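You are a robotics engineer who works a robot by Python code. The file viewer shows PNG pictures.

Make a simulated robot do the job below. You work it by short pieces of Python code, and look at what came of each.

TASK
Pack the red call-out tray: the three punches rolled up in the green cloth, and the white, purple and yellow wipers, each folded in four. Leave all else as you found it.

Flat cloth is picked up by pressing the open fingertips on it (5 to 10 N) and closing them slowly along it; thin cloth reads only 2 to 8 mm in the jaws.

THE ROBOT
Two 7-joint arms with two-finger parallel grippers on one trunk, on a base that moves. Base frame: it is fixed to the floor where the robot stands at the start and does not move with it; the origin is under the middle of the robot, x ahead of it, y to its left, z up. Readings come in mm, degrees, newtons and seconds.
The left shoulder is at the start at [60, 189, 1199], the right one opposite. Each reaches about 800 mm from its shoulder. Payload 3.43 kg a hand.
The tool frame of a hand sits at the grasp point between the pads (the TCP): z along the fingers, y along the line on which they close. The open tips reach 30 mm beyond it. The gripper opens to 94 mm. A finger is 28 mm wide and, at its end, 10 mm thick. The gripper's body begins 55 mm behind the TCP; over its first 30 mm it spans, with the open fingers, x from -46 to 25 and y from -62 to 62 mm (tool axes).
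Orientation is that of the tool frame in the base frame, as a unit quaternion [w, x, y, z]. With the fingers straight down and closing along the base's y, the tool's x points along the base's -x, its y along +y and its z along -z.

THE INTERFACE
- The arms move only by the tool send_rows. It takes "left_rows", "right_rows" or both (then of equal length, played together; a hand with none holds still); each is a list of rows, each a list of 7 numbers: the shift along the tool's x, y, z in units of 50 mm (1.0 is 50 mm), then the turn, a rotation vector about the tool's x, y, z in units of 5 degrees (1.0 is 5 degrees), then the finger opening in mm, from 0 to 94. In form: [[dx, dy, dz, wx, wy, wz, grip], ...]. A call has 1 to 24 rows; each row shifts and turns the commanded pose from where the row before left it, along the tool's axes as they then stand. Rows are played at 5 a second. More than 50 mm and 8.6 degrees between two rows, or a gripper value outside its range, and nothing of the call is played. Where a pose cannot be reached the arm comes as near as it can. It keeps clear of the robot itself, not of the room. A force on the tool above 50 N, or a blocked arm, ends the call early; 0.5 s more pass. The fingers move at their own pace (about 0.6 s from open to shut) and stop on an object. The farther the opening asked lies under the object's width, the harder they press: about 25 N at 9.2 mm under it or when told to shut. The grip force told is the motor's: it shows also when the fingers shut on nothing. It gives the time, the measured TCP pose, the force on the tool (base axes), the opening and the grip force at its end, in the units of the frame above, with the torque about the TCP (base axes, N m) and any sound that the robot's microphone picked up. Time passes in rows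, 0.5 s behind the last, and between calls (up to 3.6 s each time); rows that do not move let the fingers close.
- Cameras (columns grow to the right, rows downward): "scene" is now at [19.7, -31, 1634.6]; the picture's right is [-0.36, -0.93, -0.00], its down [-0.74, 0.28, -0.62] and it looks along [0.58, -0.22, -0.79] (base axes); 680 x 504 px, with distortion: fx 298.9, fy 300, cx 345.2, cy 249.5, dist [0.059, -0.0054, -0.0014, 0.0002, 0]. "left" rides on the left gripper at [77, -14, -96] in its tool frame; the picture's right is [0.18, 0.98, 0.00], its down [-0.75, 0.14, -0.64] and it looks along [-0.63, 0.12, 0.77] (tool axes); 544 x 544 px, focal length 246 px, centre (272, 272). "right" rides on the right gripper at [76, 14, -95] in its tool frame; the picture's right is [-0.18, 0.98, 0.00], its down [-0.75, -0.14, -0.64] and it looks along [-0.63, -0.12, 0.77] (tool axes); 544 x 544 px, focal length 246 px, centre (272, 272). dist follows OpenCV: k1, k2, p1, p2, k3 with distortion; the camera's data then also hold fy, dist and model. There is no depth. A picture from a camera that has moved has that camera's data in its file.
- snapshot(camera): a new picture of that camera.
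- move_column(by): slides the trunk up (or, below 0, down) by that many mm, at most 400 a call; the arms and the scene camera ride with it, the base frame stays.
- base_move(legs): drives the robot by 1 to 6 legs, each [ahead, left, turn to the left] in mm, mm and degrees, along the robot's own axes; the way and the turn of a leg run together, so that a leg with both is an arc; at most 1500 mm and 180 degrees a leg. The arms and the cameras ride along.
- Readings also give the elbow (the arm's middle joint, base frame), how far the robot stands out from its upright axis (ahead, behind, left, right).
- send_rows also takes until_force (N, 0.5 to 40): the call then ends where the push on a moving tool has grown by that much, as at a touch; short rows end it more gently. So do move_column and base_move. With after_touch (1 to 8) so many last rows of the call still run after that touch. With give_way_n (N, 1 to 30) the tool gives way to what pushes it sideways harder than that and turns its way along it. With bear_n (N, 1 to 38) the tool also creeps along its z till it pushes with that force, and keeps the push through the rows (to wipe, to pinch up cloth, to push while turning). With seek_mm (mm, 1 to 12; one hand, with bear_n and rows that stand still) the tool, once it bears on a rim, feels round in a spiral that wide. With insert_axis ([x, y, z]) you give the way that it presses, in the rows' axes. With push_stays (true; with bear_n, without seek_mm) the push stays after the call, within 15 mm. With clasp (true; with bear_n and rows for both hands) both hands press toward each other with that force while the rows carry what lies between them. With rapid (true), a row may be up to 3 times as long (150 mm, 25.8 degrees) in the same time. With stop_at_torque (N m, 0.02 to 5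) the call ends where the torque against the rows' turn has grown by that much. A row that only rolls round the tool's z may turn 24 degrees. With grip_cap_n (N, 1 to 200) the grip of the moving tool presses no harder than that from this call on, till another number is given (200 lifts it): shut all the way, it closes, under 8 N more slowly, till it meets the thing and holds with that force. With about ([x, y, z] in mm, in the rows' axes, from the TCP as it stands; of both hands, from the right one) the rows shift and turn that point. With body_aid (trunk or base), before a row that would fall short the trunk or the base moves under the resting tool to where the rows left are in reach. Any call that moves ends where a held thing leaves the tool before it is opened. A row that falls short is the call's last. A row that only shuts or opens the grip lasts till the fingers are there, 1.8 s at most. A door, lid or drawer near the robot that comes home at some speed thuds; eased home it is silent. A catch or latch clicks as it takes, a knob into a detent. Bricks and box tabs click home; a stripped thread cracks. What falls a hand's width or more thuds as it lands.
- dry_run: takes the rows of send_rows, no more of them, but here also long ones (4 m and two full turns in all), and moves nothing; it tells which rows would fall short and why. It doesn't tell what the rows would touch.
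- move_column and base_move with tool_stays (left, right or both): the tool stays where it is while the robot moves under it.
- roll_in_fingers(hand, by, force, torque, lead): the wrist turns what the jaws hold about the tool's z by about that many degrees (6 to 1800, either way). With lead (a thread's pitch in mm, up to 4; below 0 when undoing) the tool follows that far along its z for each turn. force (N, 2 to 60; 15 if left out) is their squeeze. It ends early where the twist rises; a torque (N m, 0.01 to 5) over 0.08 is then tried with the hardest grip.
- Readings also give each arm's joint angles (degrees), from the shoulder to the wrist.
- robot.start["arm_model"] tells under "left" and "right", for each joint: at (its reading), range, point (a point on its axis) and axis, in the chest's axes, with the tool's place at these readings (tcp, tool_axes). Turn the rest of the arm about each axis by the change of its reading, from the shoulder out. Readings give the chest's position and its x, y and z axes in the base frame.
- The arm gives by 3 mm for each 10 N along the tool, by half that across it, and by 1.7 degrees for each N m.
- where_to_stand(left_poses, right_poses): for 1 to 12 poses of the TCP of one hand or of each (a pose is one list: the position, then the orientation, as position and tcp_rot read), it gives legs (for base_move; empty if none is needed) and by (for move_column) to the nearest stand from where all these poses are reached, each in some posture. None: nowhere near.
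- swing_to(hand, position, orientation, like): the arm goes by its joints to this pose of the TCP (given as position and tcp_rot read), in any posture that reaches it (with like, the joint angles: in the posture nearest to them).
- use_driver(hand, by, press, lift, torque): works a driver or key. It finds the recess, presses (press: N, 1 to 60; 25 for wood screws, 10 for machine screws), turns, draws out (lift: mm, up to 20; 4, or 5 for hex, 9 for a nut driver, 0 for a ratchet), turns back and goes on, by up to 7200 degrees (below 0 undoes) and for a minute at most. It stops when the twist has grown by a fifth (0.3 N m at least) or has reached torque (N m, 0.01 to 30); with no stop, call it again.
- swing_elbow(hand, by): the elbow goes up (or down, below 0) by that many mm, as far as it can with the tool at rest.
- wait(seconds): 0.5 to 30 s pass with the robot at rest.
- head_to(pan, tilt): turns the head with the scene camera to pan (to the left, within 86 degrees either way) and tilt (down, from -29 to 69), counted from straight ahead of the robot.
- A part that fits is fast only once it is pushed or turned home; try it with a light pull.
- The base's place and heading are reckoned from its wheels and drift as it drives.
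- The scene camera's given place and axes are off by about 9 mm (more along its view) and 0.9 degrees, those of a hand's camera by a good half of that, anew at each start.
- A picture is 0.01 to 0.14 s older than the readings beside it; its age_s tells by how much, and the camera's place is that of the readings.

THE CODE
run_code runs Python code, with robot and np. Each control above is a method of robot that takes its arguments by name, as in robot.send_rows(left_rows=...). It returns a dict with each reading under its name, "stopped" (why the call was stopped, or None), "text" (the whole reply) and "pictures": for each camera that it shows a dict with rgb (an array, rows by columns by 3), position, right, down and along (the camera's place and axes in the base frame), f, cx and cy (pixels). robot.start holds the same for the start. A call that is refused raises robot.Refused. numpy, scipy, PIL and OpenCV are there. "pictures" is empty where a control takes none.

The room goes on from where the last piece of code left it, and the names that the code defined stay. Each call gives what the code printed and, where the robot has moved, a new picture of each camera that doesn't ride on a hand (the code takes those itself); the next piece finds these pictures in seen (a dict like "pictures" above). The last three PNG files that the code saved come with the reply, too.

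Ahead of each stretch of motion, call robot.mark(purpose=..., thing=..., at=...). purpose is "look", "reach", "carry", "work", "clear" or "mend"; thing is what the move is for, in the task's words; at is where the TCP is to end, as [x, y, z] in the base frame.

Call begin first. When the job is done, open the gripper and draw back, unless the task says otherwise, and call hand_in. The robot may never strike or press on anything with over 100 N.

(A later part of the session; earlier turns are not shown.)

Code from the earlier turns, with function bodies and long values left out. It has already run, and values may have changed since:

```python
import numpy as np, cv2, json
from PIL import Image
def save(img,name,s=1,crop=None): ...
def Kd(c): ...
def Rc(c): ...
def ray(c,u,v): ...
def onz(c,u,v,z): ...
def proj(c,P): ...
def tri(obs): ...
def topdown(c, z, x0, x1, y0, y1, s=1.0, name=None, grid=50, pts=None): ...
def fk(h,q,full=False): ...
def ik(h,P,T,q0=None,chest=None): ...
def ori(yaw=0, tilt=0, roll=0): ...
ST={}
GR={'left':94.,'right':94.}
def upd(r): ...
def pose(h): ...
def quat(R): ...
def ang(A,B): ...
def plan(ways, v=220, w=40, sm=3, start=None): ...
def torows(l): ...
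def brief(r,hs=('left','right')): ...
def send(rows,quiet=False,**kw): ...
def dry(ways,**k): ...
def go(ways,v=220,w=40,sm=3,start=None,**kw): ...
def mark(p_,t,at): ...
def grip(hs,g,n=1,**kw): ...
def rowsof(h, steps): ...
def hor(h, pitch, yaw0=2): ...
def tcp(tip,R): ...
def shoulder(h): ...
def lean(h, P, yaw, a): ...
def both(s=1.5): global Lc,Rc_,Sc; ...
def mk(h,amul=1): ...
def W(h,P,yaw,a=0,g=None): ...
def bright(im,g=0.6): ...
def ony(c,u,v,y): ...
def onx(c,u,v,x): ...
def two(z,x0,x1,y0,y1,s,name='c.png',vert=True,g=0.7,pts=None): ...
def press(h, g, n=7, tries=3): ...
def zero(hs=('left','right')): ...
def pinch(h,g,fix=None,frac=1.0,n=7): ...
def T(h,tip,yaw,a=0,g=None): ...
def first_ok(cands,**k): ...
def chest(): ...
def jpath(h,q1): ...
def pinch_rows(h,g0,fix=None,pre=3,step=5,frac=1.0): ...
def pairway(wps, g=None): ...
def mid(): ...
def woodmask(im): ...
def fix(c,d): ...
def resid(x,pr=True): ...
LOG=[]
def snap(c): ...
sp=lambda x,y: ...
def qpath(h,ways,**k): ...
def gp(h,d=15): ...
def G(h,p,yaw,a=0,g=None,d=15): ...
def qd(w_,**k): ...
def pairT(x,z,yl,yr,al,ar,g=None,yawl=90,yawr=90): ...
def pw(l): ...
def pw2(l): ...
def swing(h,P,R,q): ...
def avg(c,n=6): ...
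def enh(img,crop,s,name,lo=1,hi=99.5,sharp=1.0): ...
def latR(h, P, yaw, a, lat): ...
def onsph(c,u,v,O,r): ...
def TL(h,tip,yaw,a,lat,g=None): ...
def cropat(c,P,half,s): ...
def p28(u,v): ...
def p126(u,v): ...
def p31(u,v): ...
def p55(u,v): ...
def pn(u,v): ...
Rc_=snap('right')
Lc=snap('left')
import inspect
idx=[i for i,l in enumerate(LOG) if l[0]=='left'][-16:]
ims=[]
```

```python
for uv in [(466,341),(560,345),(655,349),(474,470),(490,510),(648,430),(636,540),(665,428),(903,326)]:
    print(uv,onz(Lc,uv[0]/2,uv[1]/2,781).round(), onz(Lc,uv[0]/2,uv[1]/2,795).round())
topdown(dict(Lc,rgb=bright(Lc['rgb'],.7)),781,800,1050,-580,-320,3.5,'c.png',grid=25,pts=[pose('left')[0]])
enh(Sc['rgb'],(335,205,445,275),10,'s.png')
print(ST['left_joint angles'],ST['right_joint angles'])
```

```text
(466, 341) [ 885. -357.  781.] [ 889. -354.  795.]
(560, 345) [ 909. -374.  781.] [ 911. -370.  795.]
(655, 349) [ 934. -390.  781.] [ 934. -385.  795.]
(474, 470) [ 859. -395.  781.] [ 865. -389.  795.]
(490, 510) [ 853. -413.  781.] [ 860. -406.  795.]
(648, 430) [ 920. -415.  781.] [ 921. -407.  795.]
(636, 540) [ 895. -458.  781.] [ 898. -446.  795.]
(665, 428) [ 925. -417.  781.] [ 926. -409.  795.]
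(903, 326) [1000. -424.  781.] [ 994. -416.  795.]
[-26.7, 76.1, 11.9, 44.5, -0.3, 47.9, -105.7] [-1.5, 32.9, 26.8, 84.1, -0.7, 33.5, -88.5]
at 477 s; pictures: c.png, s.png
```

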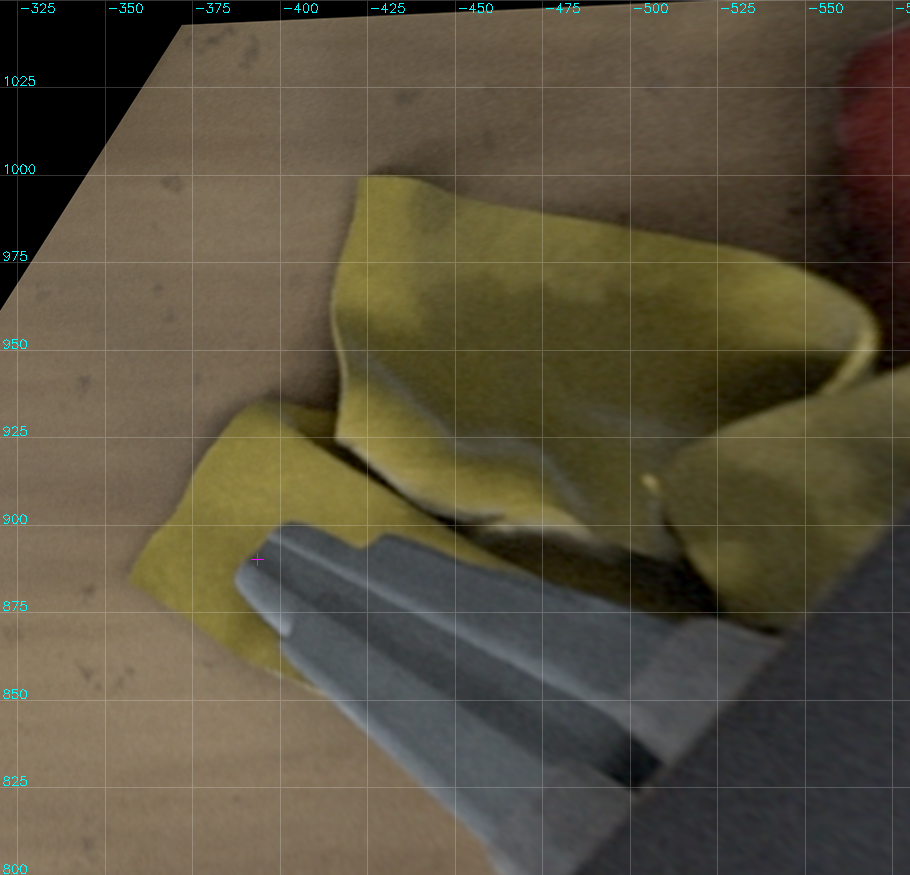

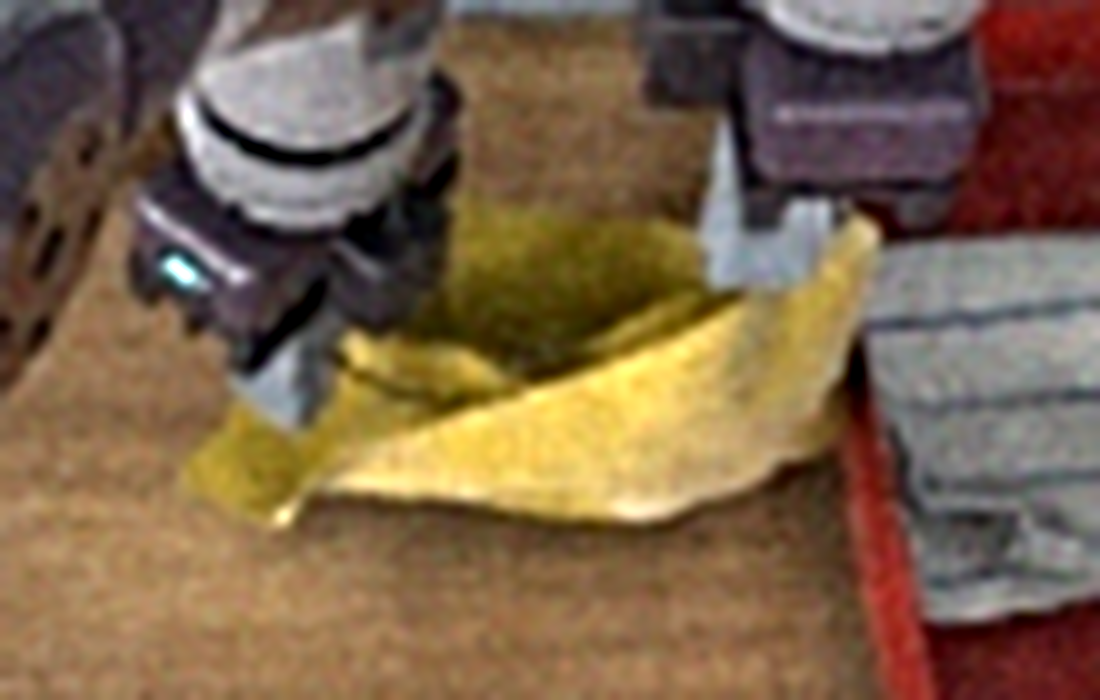

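```python
B=np.array([885.,-357]);dg=np.array([0.187,-0.982])
c=B+40*dg
R=ori(-169,0,0)
w_={'left':[(np.r_[c,838],ori(-160),48),(np.r_[c,820],R,48)]}
t=qd(w_,v=100,w=40);print(t)
if 'short' not in t:
    mark('reach','yellow wiper, second corner',np.r_[c,808])
    go(w_,v=100,w=40)
    Lc=snap('left');save(bright(Lc['rgb'],.7),'l.png',2)
    topdown(dict(Lc,rgb=bright(Lc['rgb'],.7)),783,820,980,-490,-320,5,'c.png',grid=25,pts=[pose('left')[0],np.r_[c+24*dg,783],np.r_[c-24*dg,783]])
```

```text
every row is in reach
  left [892.9, -396.4, 819.9] F [-0.9, 0.7, -0.5] w 49.3 g 0.1 q [-27, 82, 10, 40, 0, 49, -141]
  t 478.9 stopped: None chest z 1198.2 ["left joints allow a turn about the tool's z of: [30.0, -310.0]"]
  n 7 err {'left': ([0.4, -0.1, -0.1], np.float64(0.4))}
at 479 s; pictures: scene, l.png, c.png
```

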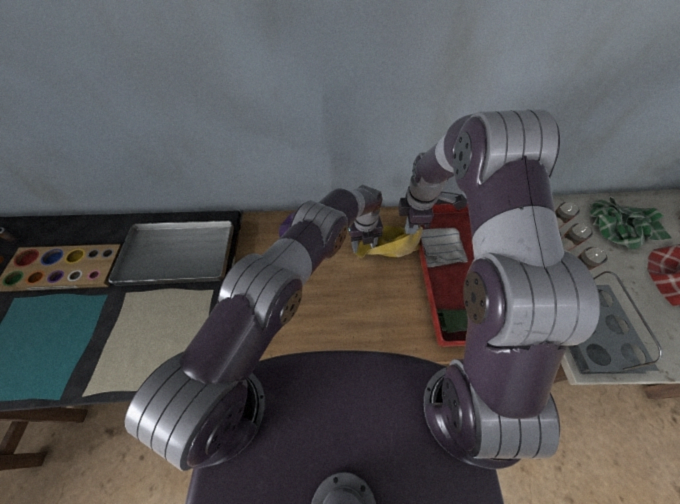

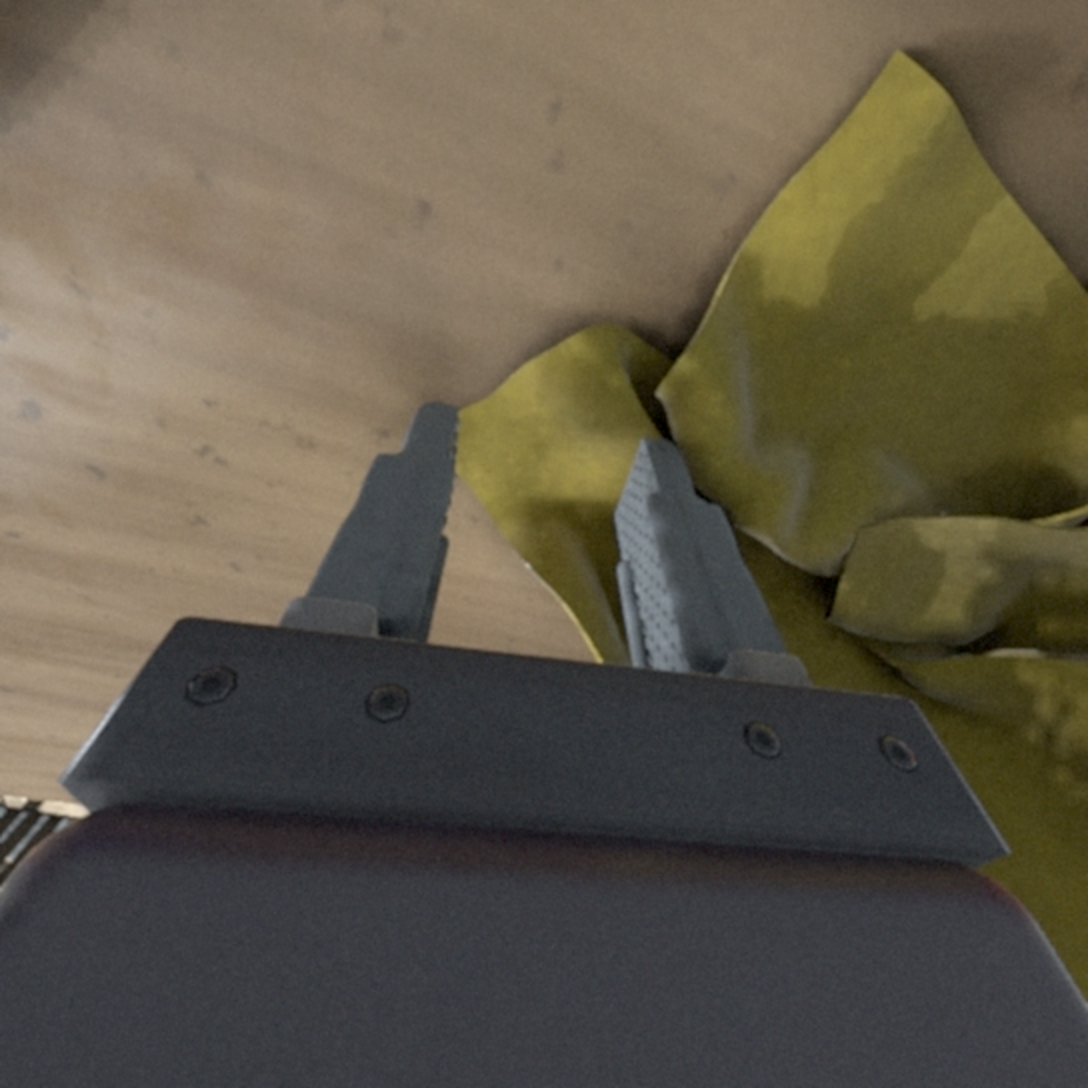

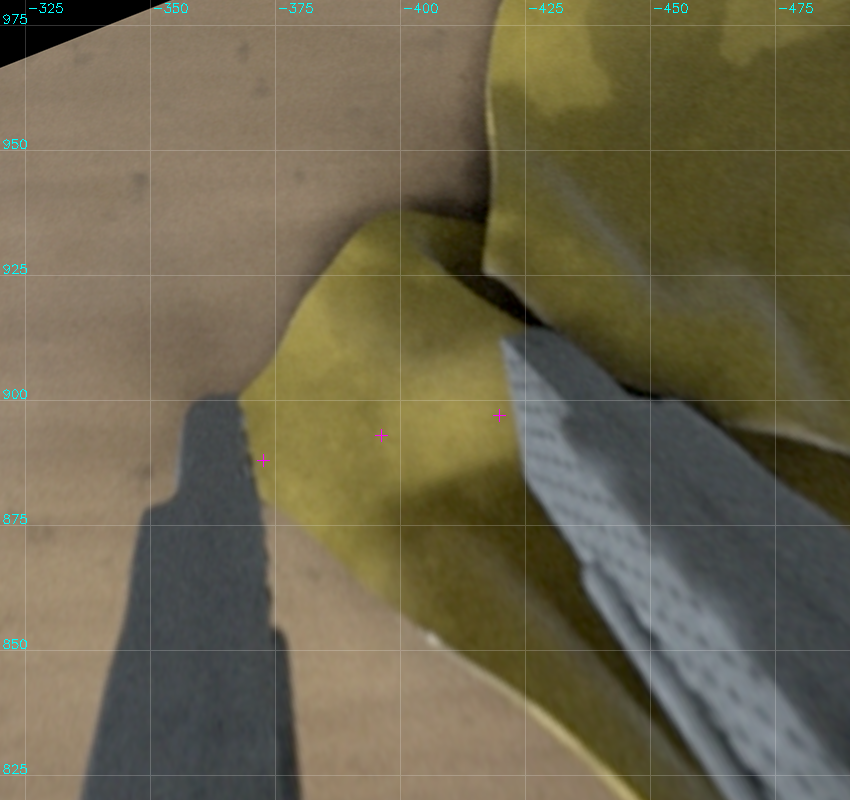

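```python
go({'left':[(np.r_[c+2*dg,811],R,48)]},v=60)
zero(['left'])
press('left',48,7)
print(ST['left_torque'])
a=snap('left')
gs=[44,40,36,32,28,24,20,16,12,8,4.5,4.5]
r=send({'left':[[0,0,0,0,0,0,g] for g in gs]},bear_n=7)
b=snap('left')
Image.fromarray(np.hstack([cv2.resize(np.ascontiguousarray(bright(x['rgb'],.7)[130:330,180:380]).astype(np.uint8),None,fx=4,fy=4,interpolation=cv2.INTER_CUBIC) for x in (a,b)])).save('m.png')
```

```text
left [893.2, -398.3, 810.8] F [-0.8, 1.1, -0.1] w 49.3 g 0.0 q [-27, 84, 9, 38, 0, 48, -142]
  t 479.8 stopped: None chest z 1198.2 ["left joints allow a turn about the tool's z of: [30.0, -310.0]"]
  n 3 err {'left': ([0.3, -0.1, -0.2], np.float64(0.4))}
  left [893.3, -398.7, 807.7] F [-2.6, 0.7, 9.4] w 45.5 g 0.6 q [-27, 85, 9, 37, 0, 48, -142]
  t 481.2 stopped: None chest z 1198.2 ["left joints allow a turn about the tool's z of: [30.0, -310.0]"]
[-0.19, -0.09, -0.04]
  left [893.6, -398.2, 808.0] F [-0.4, 1.0, 6.7] w 5.1 g 0.4 q [-27, 85, 9, 38, 0, 48, -142]
  t 486.2 stopped: None chest z 1198.1 ["left joints allow a turn about the tool's z of: [30.0, -310.0]"]
at 487 s; pictures: scene, m.png
```

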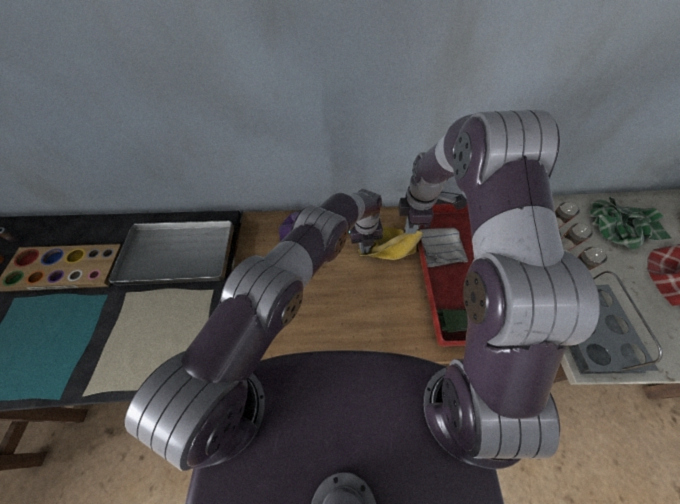

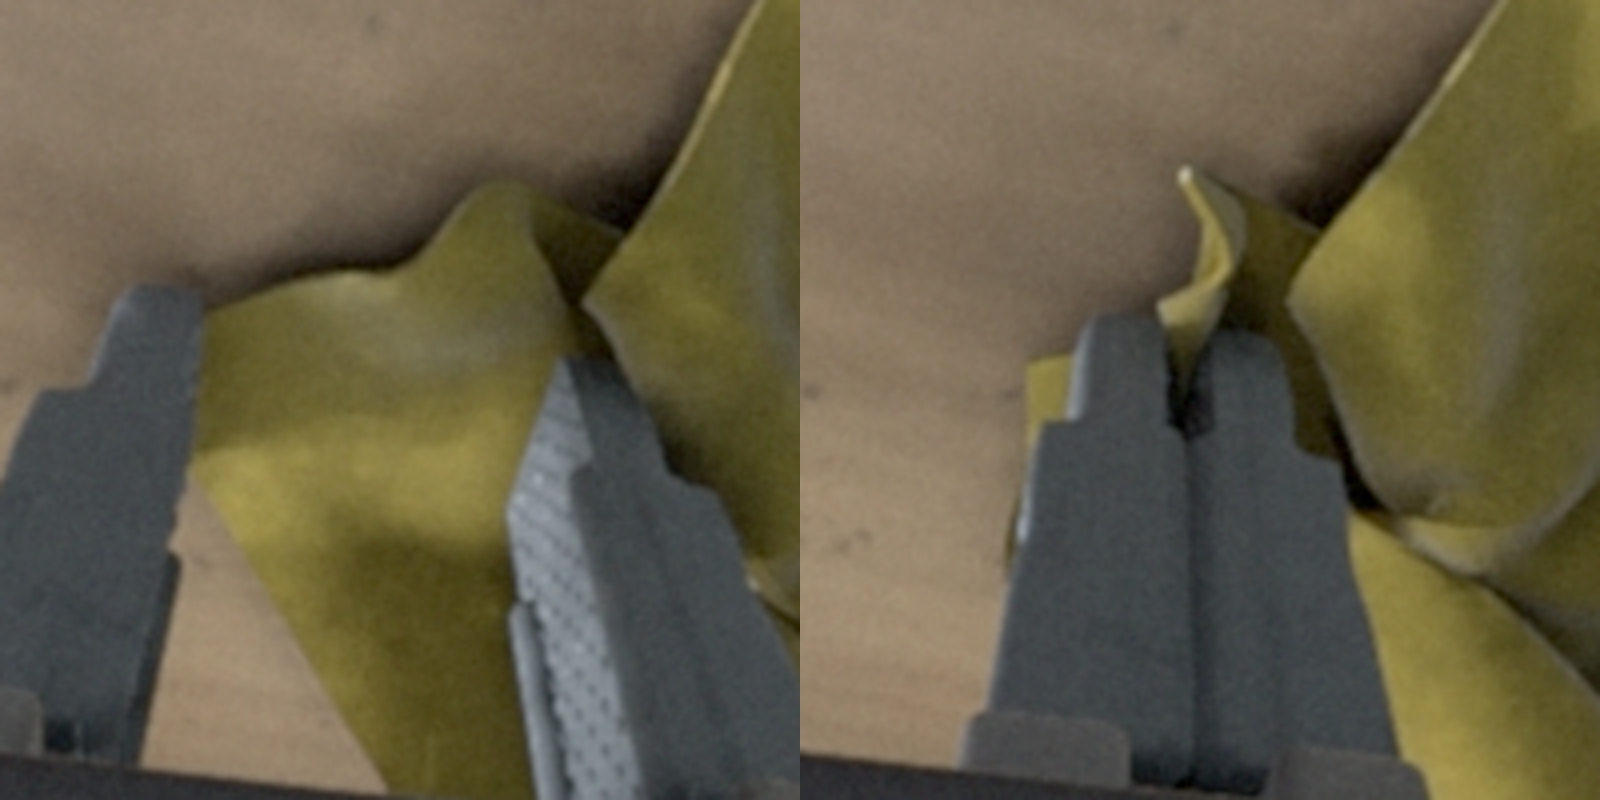

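```python
r=send({'left':[[0,0,0,0,0,0,1.0]]*2})
b=snap('left')
enh(b['rgb'],(180,130,380,330),5,'m.png')
```

```text
left [893.8, -398.7, 808.0] F [-0.6, 0.8, 6.7] w 2.4 g 24.8 q [-27, 85, 9, 37, 0, 48, -142]
  t 487.4 stopped: None chest z 1198.1 ["left joints allow a turn about the tool's z of: [30.0, -310.0]"]
at 487 s; pictures: scene, m.png
```

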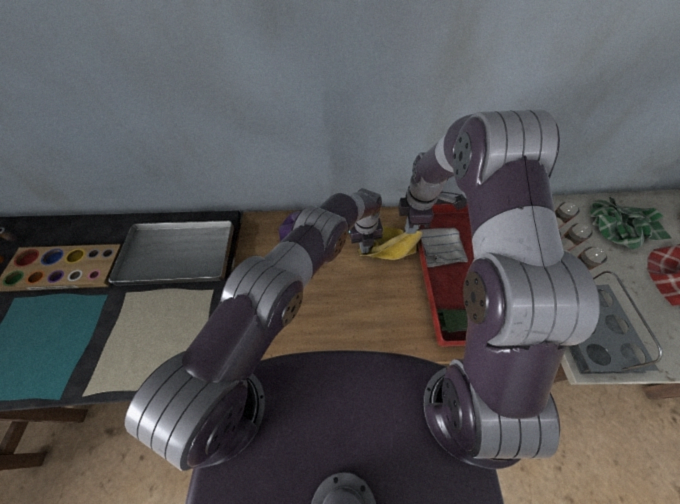

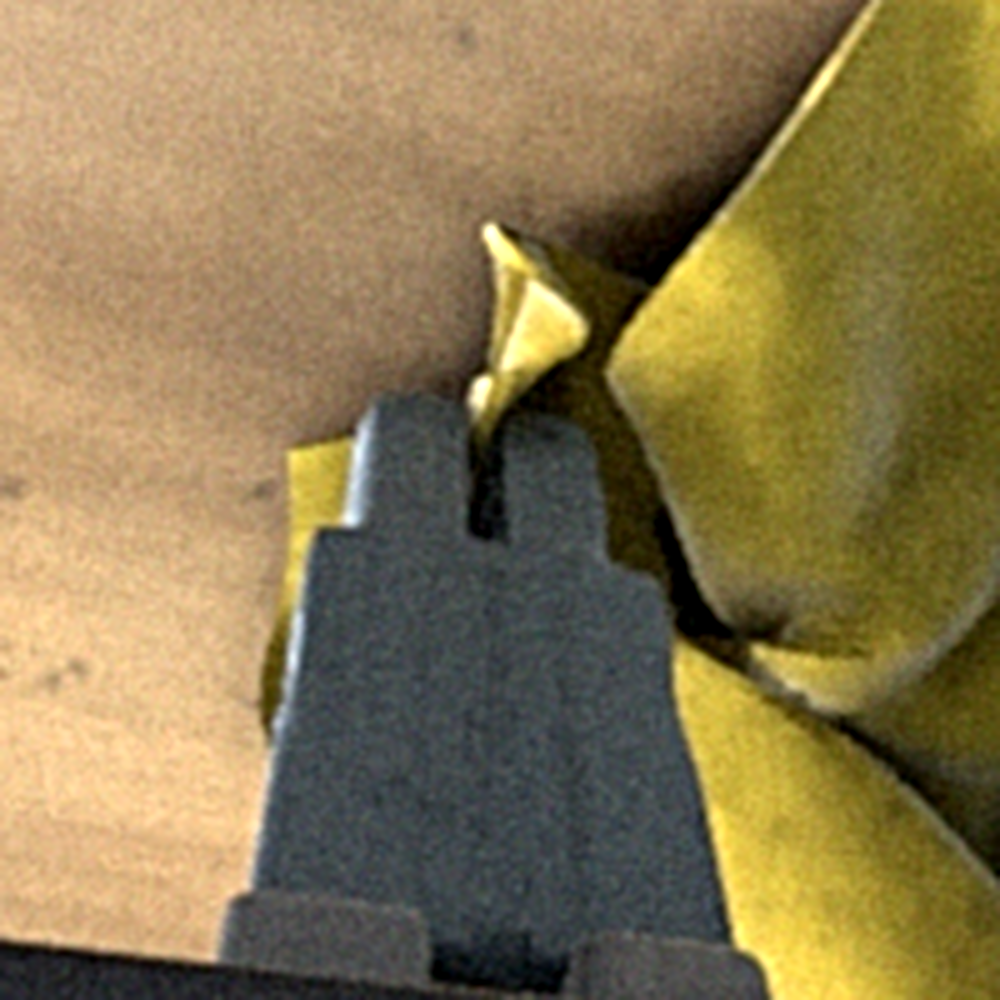

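```python
GR['left']=0
w_={'left':[T('left',(885,-385,850),-155,0,0),T('left',(865,-335,1000),-110,0,0),T('left',(860,-325,1075),-90,0,0)],
    'right':[T('right',(852,-521,975),90,3,0),T('right',(858,-520,1050),90,1,0),T('right',(860,-518,1075),90,0,0)]}
t=qd(w_,v=[120,200,200]);print(t)
for h in w_: print(ik(h,w_[h][-1][0],w_[h][-1][1],np.array(ST[h+'_joint angles']),chest()))
if 'short' not in t:
    mark('carry','yellow wiper',w_['left'][-1][0])
    go(w_,v=[120,200,200])
    both(2)
    enh(Sc['rgb'],(290,140,470,300),6,'s.png')
```

```text
left hand would fall short: row 13 (row 13: joint 6 at its end (1 is at the shoulder); short by 12.0 mm and 3.0 degrees; the last pose is in reach with the trunk moved by 50.0 mm; with body_aid the robot looks for a place from which the rows are in reach)
(array([-21.4,  44.8, -12.3,  91. ,  -0. ,  54. , -68.5]), 10.1)
(array([ -1. ,  38.5,  -7.1,  94.7,   0.1,  54. , -89. ]), 0.1)
at 487 s; pictures: scene
```

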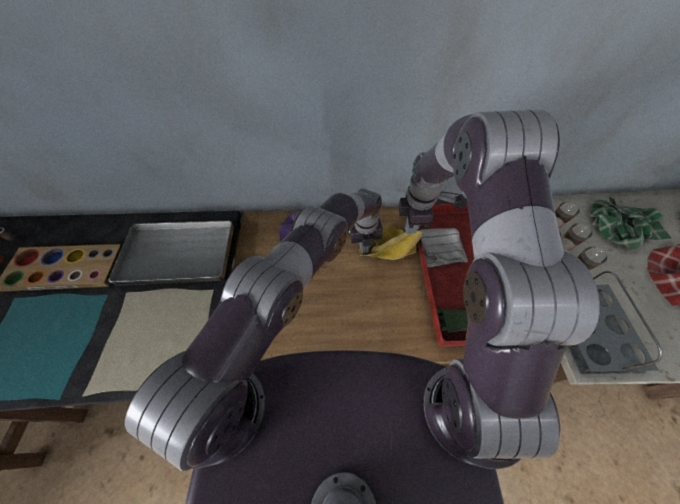

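```python
w_={'left':[T('left',(885,-385,850),-155,2,0),T('left',(865,-335,1000),-110,7,0),T('left',(860,-325,1075),-90,11,0)],
    'right':[T('right',(852,-521,975),90,3,0),T('right',(858,-520,1050),90,5,0),T('right',(860,-518,1075),90,7,0)]}
t=qd(w_,v=[120,200,200]);print(t)
for h in w_: print(ik(h,w_[h][-1][0],w_[h][-1][1],np.array(ST[h+'_joint angles']),chest()))
if 'short' not in t:
    mark('carry','yellow wiper',w_['left'][-1][0])
    go(w_,v=[120,200,200])
    both(2)
    enh(Sc['rgb'],(290,140,470,300),6,'s.png')
```

```text
every row is in reach
(array([-21.5,  27. ,  13.2,  86.4,  -0. ,  42.4, -68.5]), 0.0)
(array([ -1. ,  20.5,  20.3,  86.6,   0.1,  45.6, -89.1]), 0.0)
  left [852.5, -322.7, 1101.7] F [-0.1, 0.4, -0.2] w 2.2 g 25.2 q [-21, 23, 21, 83, 0, 43, -68]
  right [856.9, -518.3, 1104.5] F [0.1, -0.1, -0.2] w 0.9 g 25.6 q [-2, 20, 20, 86, 0, 46, -89]
  t 490.8 stopped: None chest z 1198.1 ["left joints allow a turn about the tool's z of: [100.0, -240.0]", "right joints allow a turn about the tool's z of: [260.0, -80.0]"]
  n 14 err {'left': ([-2.2, 0.2, -2.7], np.float64(0.3)), 'right': ([0.6, -0.2, -0.3], np.float64(0.1))}
at 493 s; pictures: scene, l.png, r.png, s.png
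```

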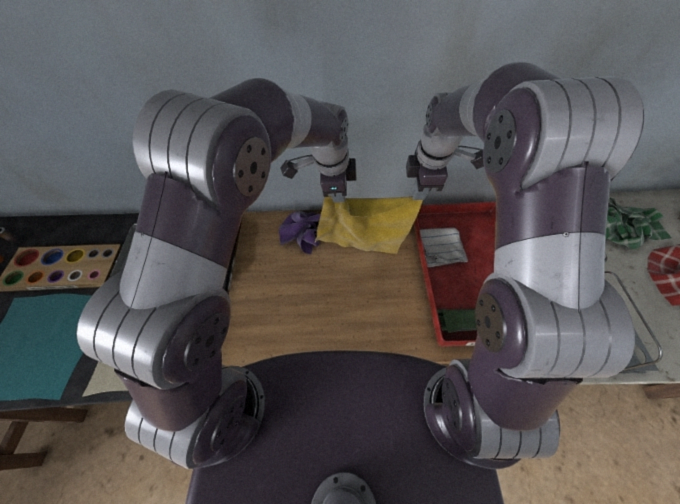

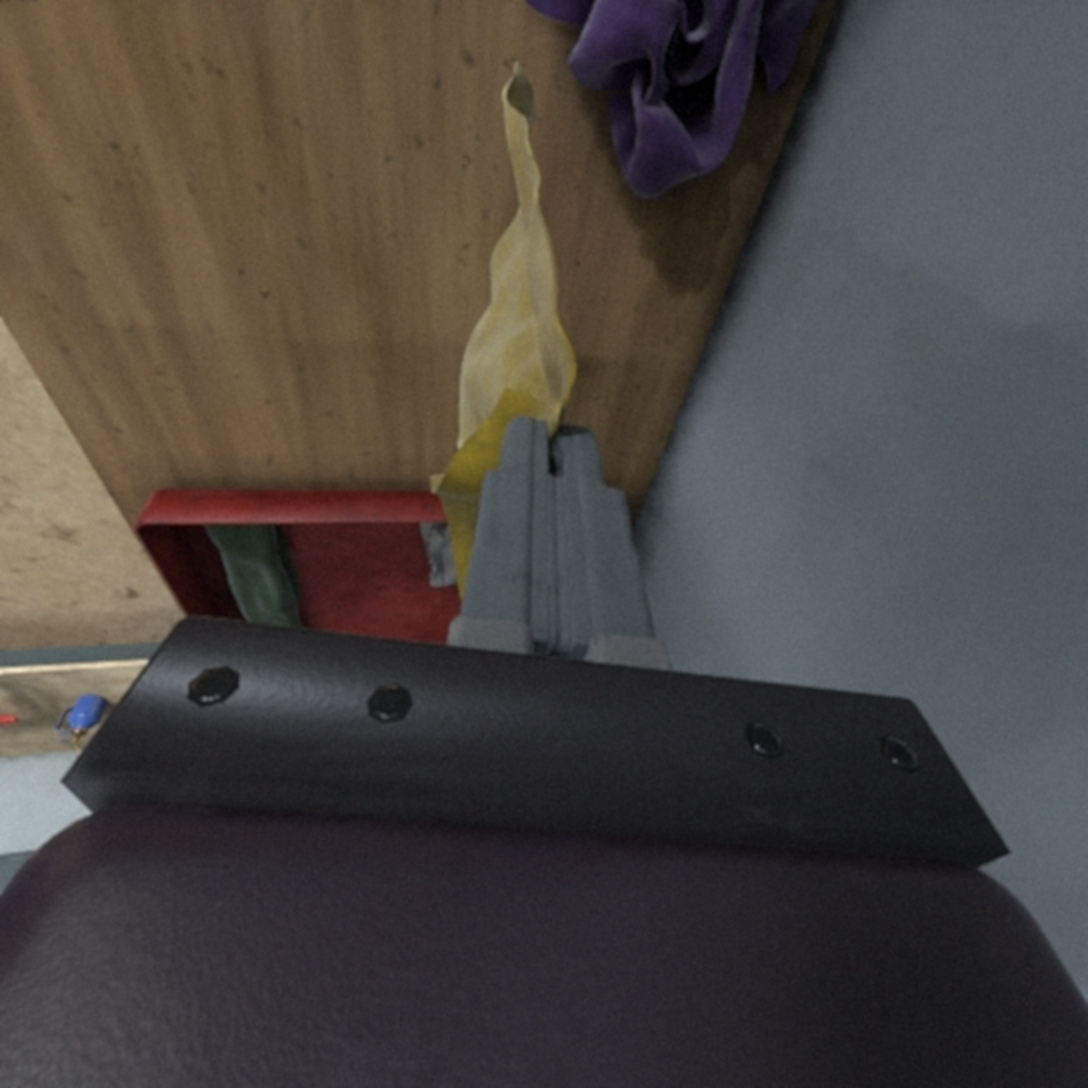

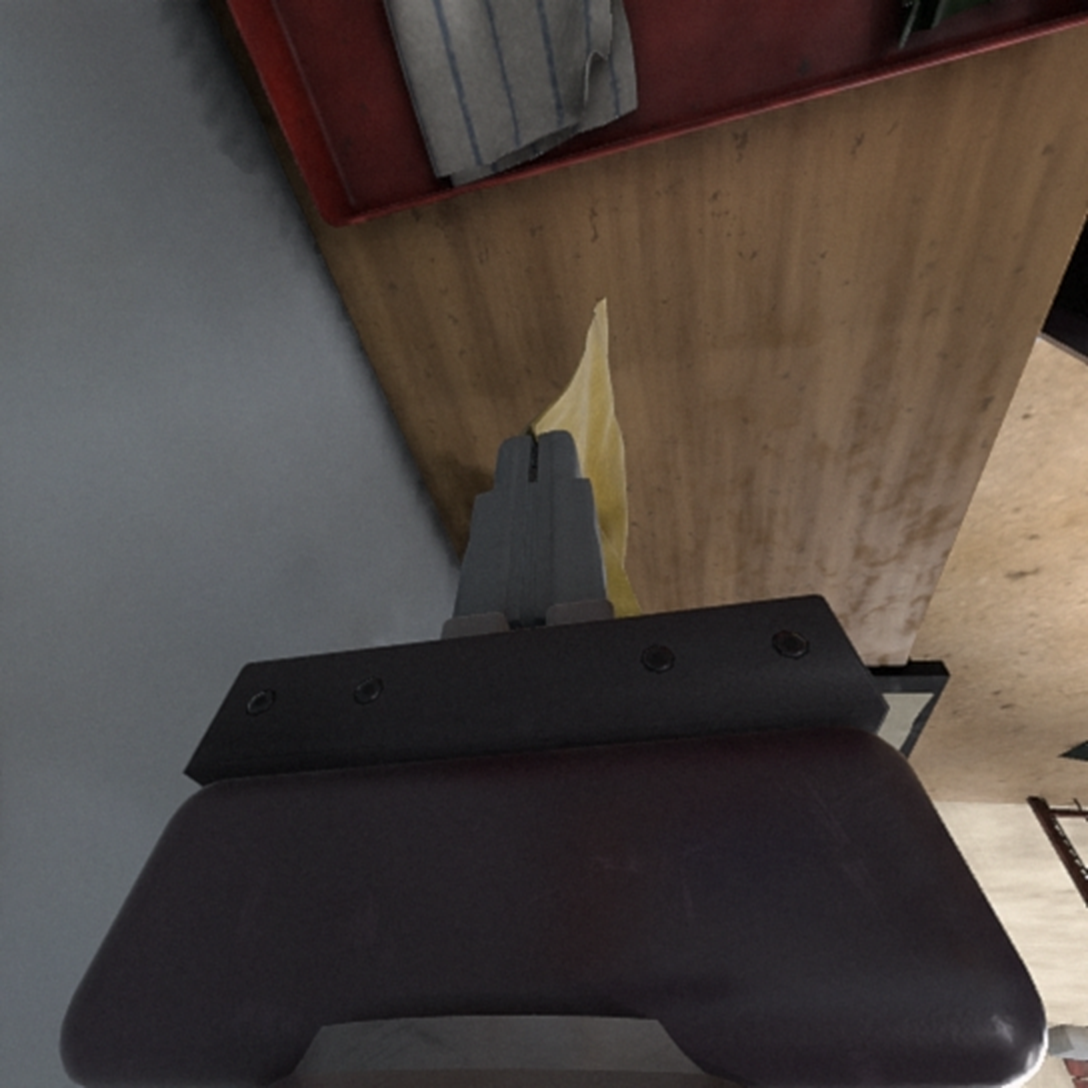

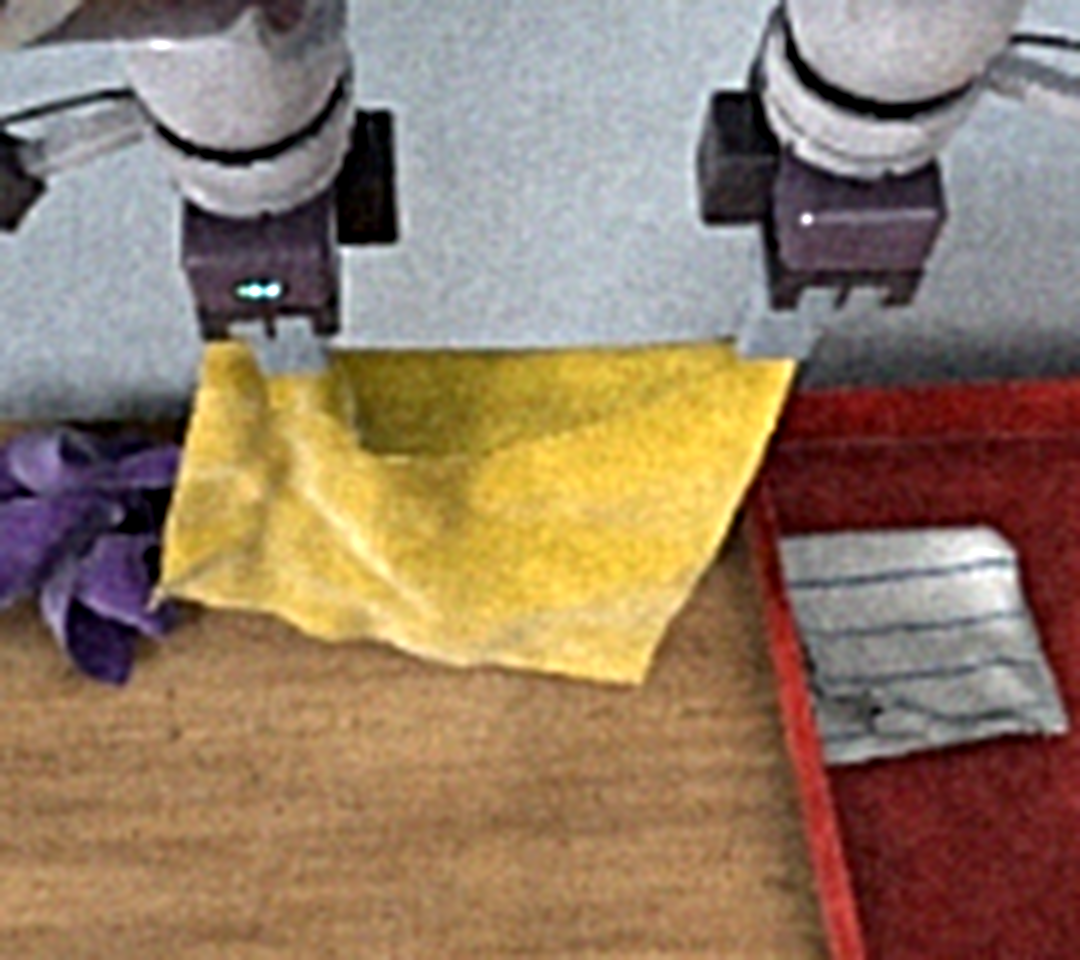

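```python
def sc(u,v,o=(290,140),s=6): return (Sc,o[0]+u/s,o[1]+v/s)
print('C',tri([sc(150,605),(Lc,517/2,62/2)]))
print('D',tri([sc(640,685),(Lc,432/2,478/2),(Rc_,604/2,297/2)]), tri([(Lc,432/2,478/2),(Rc_,604/2,297/2)]))
for n,uv in dict(topleft=(207,343),ltip=(292,372),topmid=(500,347),topr=(735,340),A=(797,362),rtip=(772,357),Ledge=(178,480),botmid=(400,650)).items():
    print(n,onx(*sc(*uv),866).round())
print(gp('left',30),gp('right',30))
enh(Lc['rgb'],(190,10,350,330),3.5,'l.png');enh(Rc_['rgb'],(220,130,360,330),5,'r.png')
```

```text
C (array([ 861.2, -245.6,  883.1]), [5.9, 5.9])
D (array([ 840.4, -502.5,  841.5]), [3.9, 9.1, 9.5]) (array([ 840.6, -504.7,  842.5]), [9.0, 9.0])
topleft [ 866. -291. 1070.]
ltip [ 866. -325. 1052.]
topmid [ 866. -411. 1067.]
topr [ 866. -506. 1069.]
A [ 866. -535. 1056.]
rtip [ 866. -524. 1059.]
Ledge [ 866. -272.  979.]
botmid [ 866. -377.  834.]
[ 857.69553559 -324.76976621 1072.22590158] [ 860.5408847 -518.3       1074.7217536]
at 493 s; pictures: l.png, r.png
```

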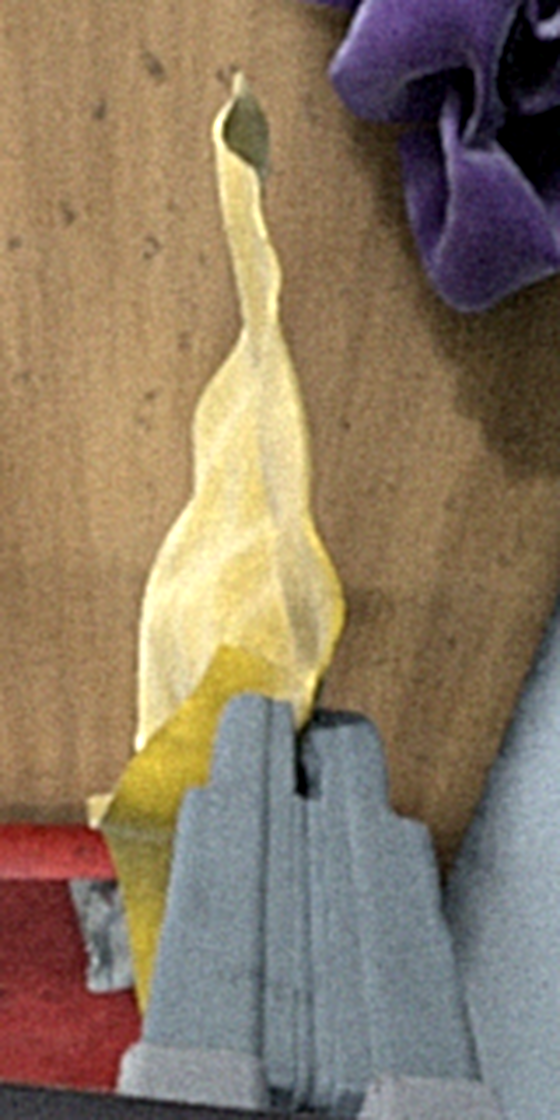

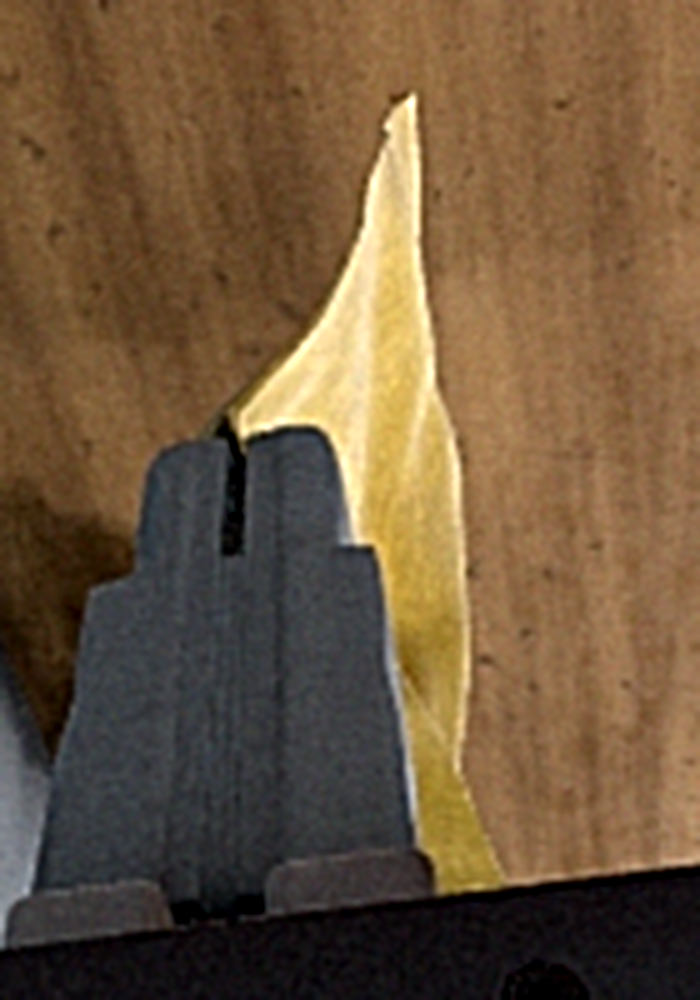

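```python
Sc=avg('scene',4);Lc=avg('left',3);Rc_=avg('right',3)
enh(Sc['rgb'],(305,180,435,265),10,'s.png',sharp=1.2)
enh(Lc['rgb'],(190,10,350,330),3.5,'l.png');enh(Rc_['rgb'],(220,130,360,330),5,'r.png')
```

```text
at 493 s; pictures: s.png, l.png, r.png
```

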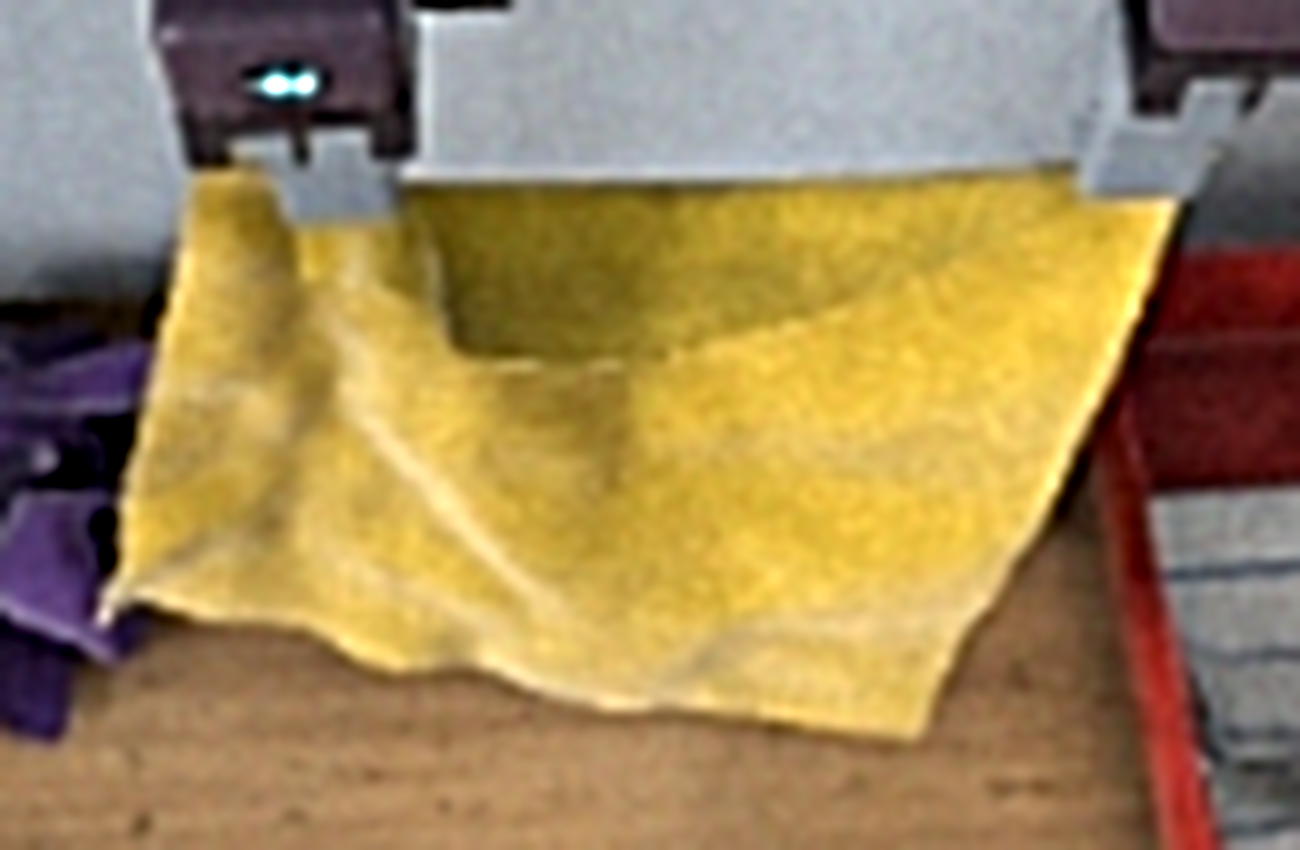

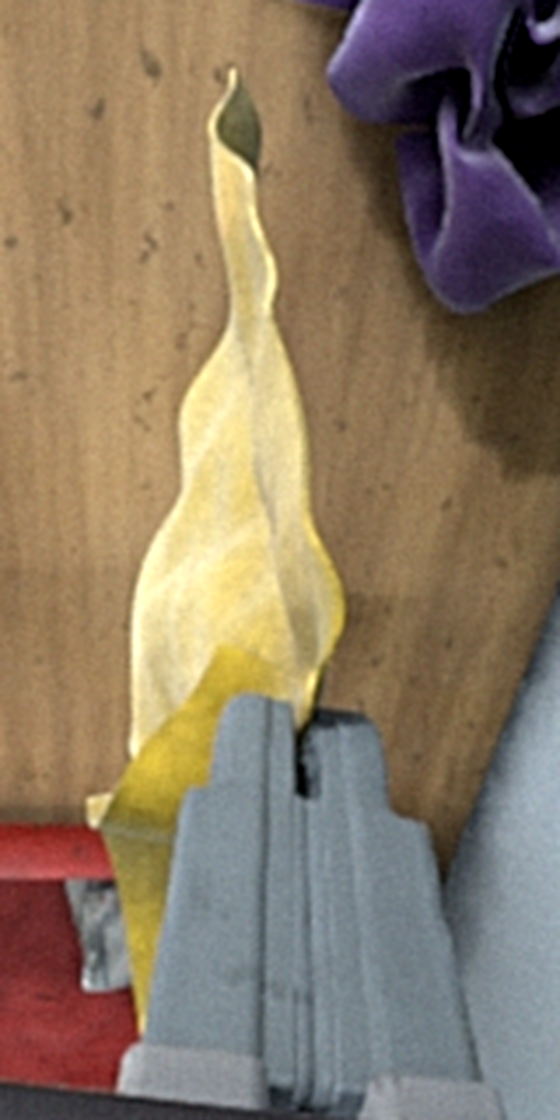

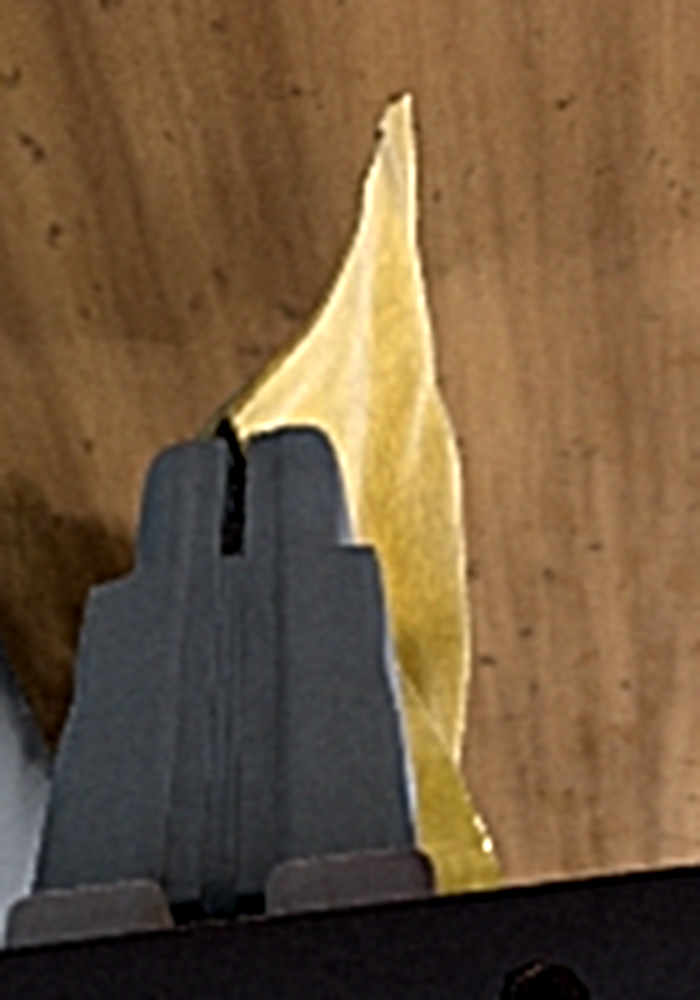

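```python
s2=lambda u,v:(Sc,305+u/10,180+v/10)
l2=lambda u,v:(Lc,190+u/3.5,10+v/3.5)
print('B',tri([s2(455,358),l2(102,826)]))
print('C',tri([s2(100,622),l2(233,68)]))
print('D',tri([s2(922,740),l2(86,797),(Rc_,220+408/5,130+95/5)]))
def hands(x,z,dl=31,a=0,yr=-528,sp=189,dx=0,g=0):
    return T('left',(x+dx,yr+sp,z-dl),-90,a+2,g),T('right',(x,yr,z),90,a,g)
def two_(l): return {'left':[x[0] for x in l],'right':[x[1] for x in l]}
w_=two_([hands(700,1032,a=-3),hands(700,1024,a=-3),hands(800,998,a=0),hands(900,893,a=4)])
t=qd(w_,v=[170,30,130,120]);print(t)
for i in range(4):
  for h in w_: print(i,ik(h,w_[h][i][0],w_[h][i][1],np.array(ST[h+'_joint angles']),chest()))
```

```text
B (array([ 829.1, -354.7, 1044.4]), [0.7, 0.7])
C (array([ 860.9, -244.9,  876.2]), [6.0, 6.0])
D (array([ 840.8, -502.4,  840.3]), [1.9, 9.6, 9.7])
every row is in reach
0 (array([-33.4,  13.7,  30.6, 102.3,   0. ,  34.5, -56.6]), 0.0)
0 (array([  0.5,   3.1,  29.5, 113.7,   0. ,  36.7, -90.5]), 0.0)
1 (array([-33.4,  14.5,  31.3, 102.1,   0. ,  33.2, -56.6]), 0.0)
1 (array([ 5.000e-01,  3.900e+00,  3.030e+01,  1.136e+02,  1.000e-01,
        3.520e+01, -9.050e+01]), 0.0)
2 (array([-26.1,  30. ,  27.1,  84.8,  -0. ,  36.1, -63.9]), 0.0)
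2 (array([  0.3,  20.8,  27.6,  94.3,   0.1,  37.4, -90.4]), 0.0)
3 (array([-21.3,  58.8,  19.9,  60.6,  -0. ,  34.7, -68.7]), 0.0)
3 (array([  0.3,  48.6,  23.3,  70.6,   0.1,  33.6, -90.3]), 0.0)
at 493 s; pictures: scene
```

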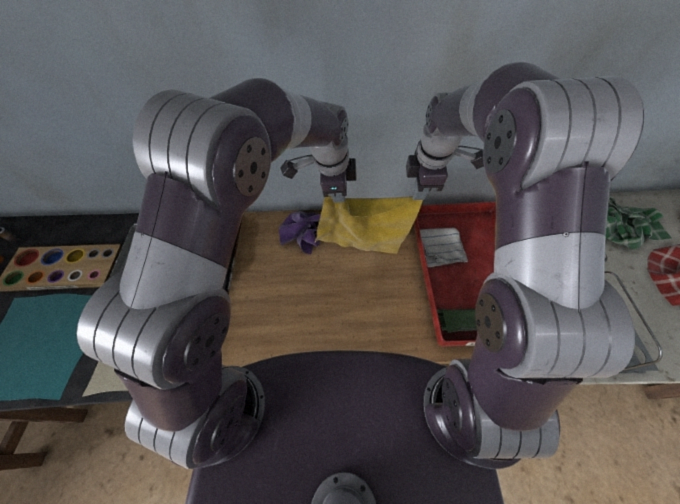

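```python
w_=two_([hands(700,1034,dl=27,a=-3),hands(700,1026,dl=27,a=-3),hands(800,998,dl=27,a=0),hands(905,888,dl=27,a=4)])
t=qd(w_,v=[170,20,130,120]);print(t)
if 'short' not in t:
    mark('work','yellow wiper, first fold',w_['right'][-1][0])
    go(w_,v=[170,20,130,120])
    both(2)
    two(781,680,980,-600,-250,2.6,vert=True)
    enh(Sc['rgb'],(290,170,470,320),6,'s.png')
    save(bright(Lc['rgb'],.7),'l.png',2)
```

```text
every row is in reach
  left [903.7, -337.3, 890.9] F [0.0, -0.2, -0.3] w 2.2 g 25.3 q [-21, 58, 21, 59, 0, 35, -69]
  right [903.0, -527.9, 918.6] F [0.8, -0.1, 0.0] w 0.9 g 25.1 q [0, 49, 24, 68, 0, 35, -90]
  t 497.0 stopped: None chest z 1198.1 ["left joints allow a turn about the tool's z of: [100.0, -240.0]", "right joints allow a turn about the tool's z of: [260.0, -80.0]"]
  n 20 err {'left': ([1.6, 0.6, 0.1], np.float64(0.2)), 'right': ([0.1, 0.1, 0.7], np.float64(0.2))}
at 497 s; pictures: scene, c.png, s.png, l.png
```

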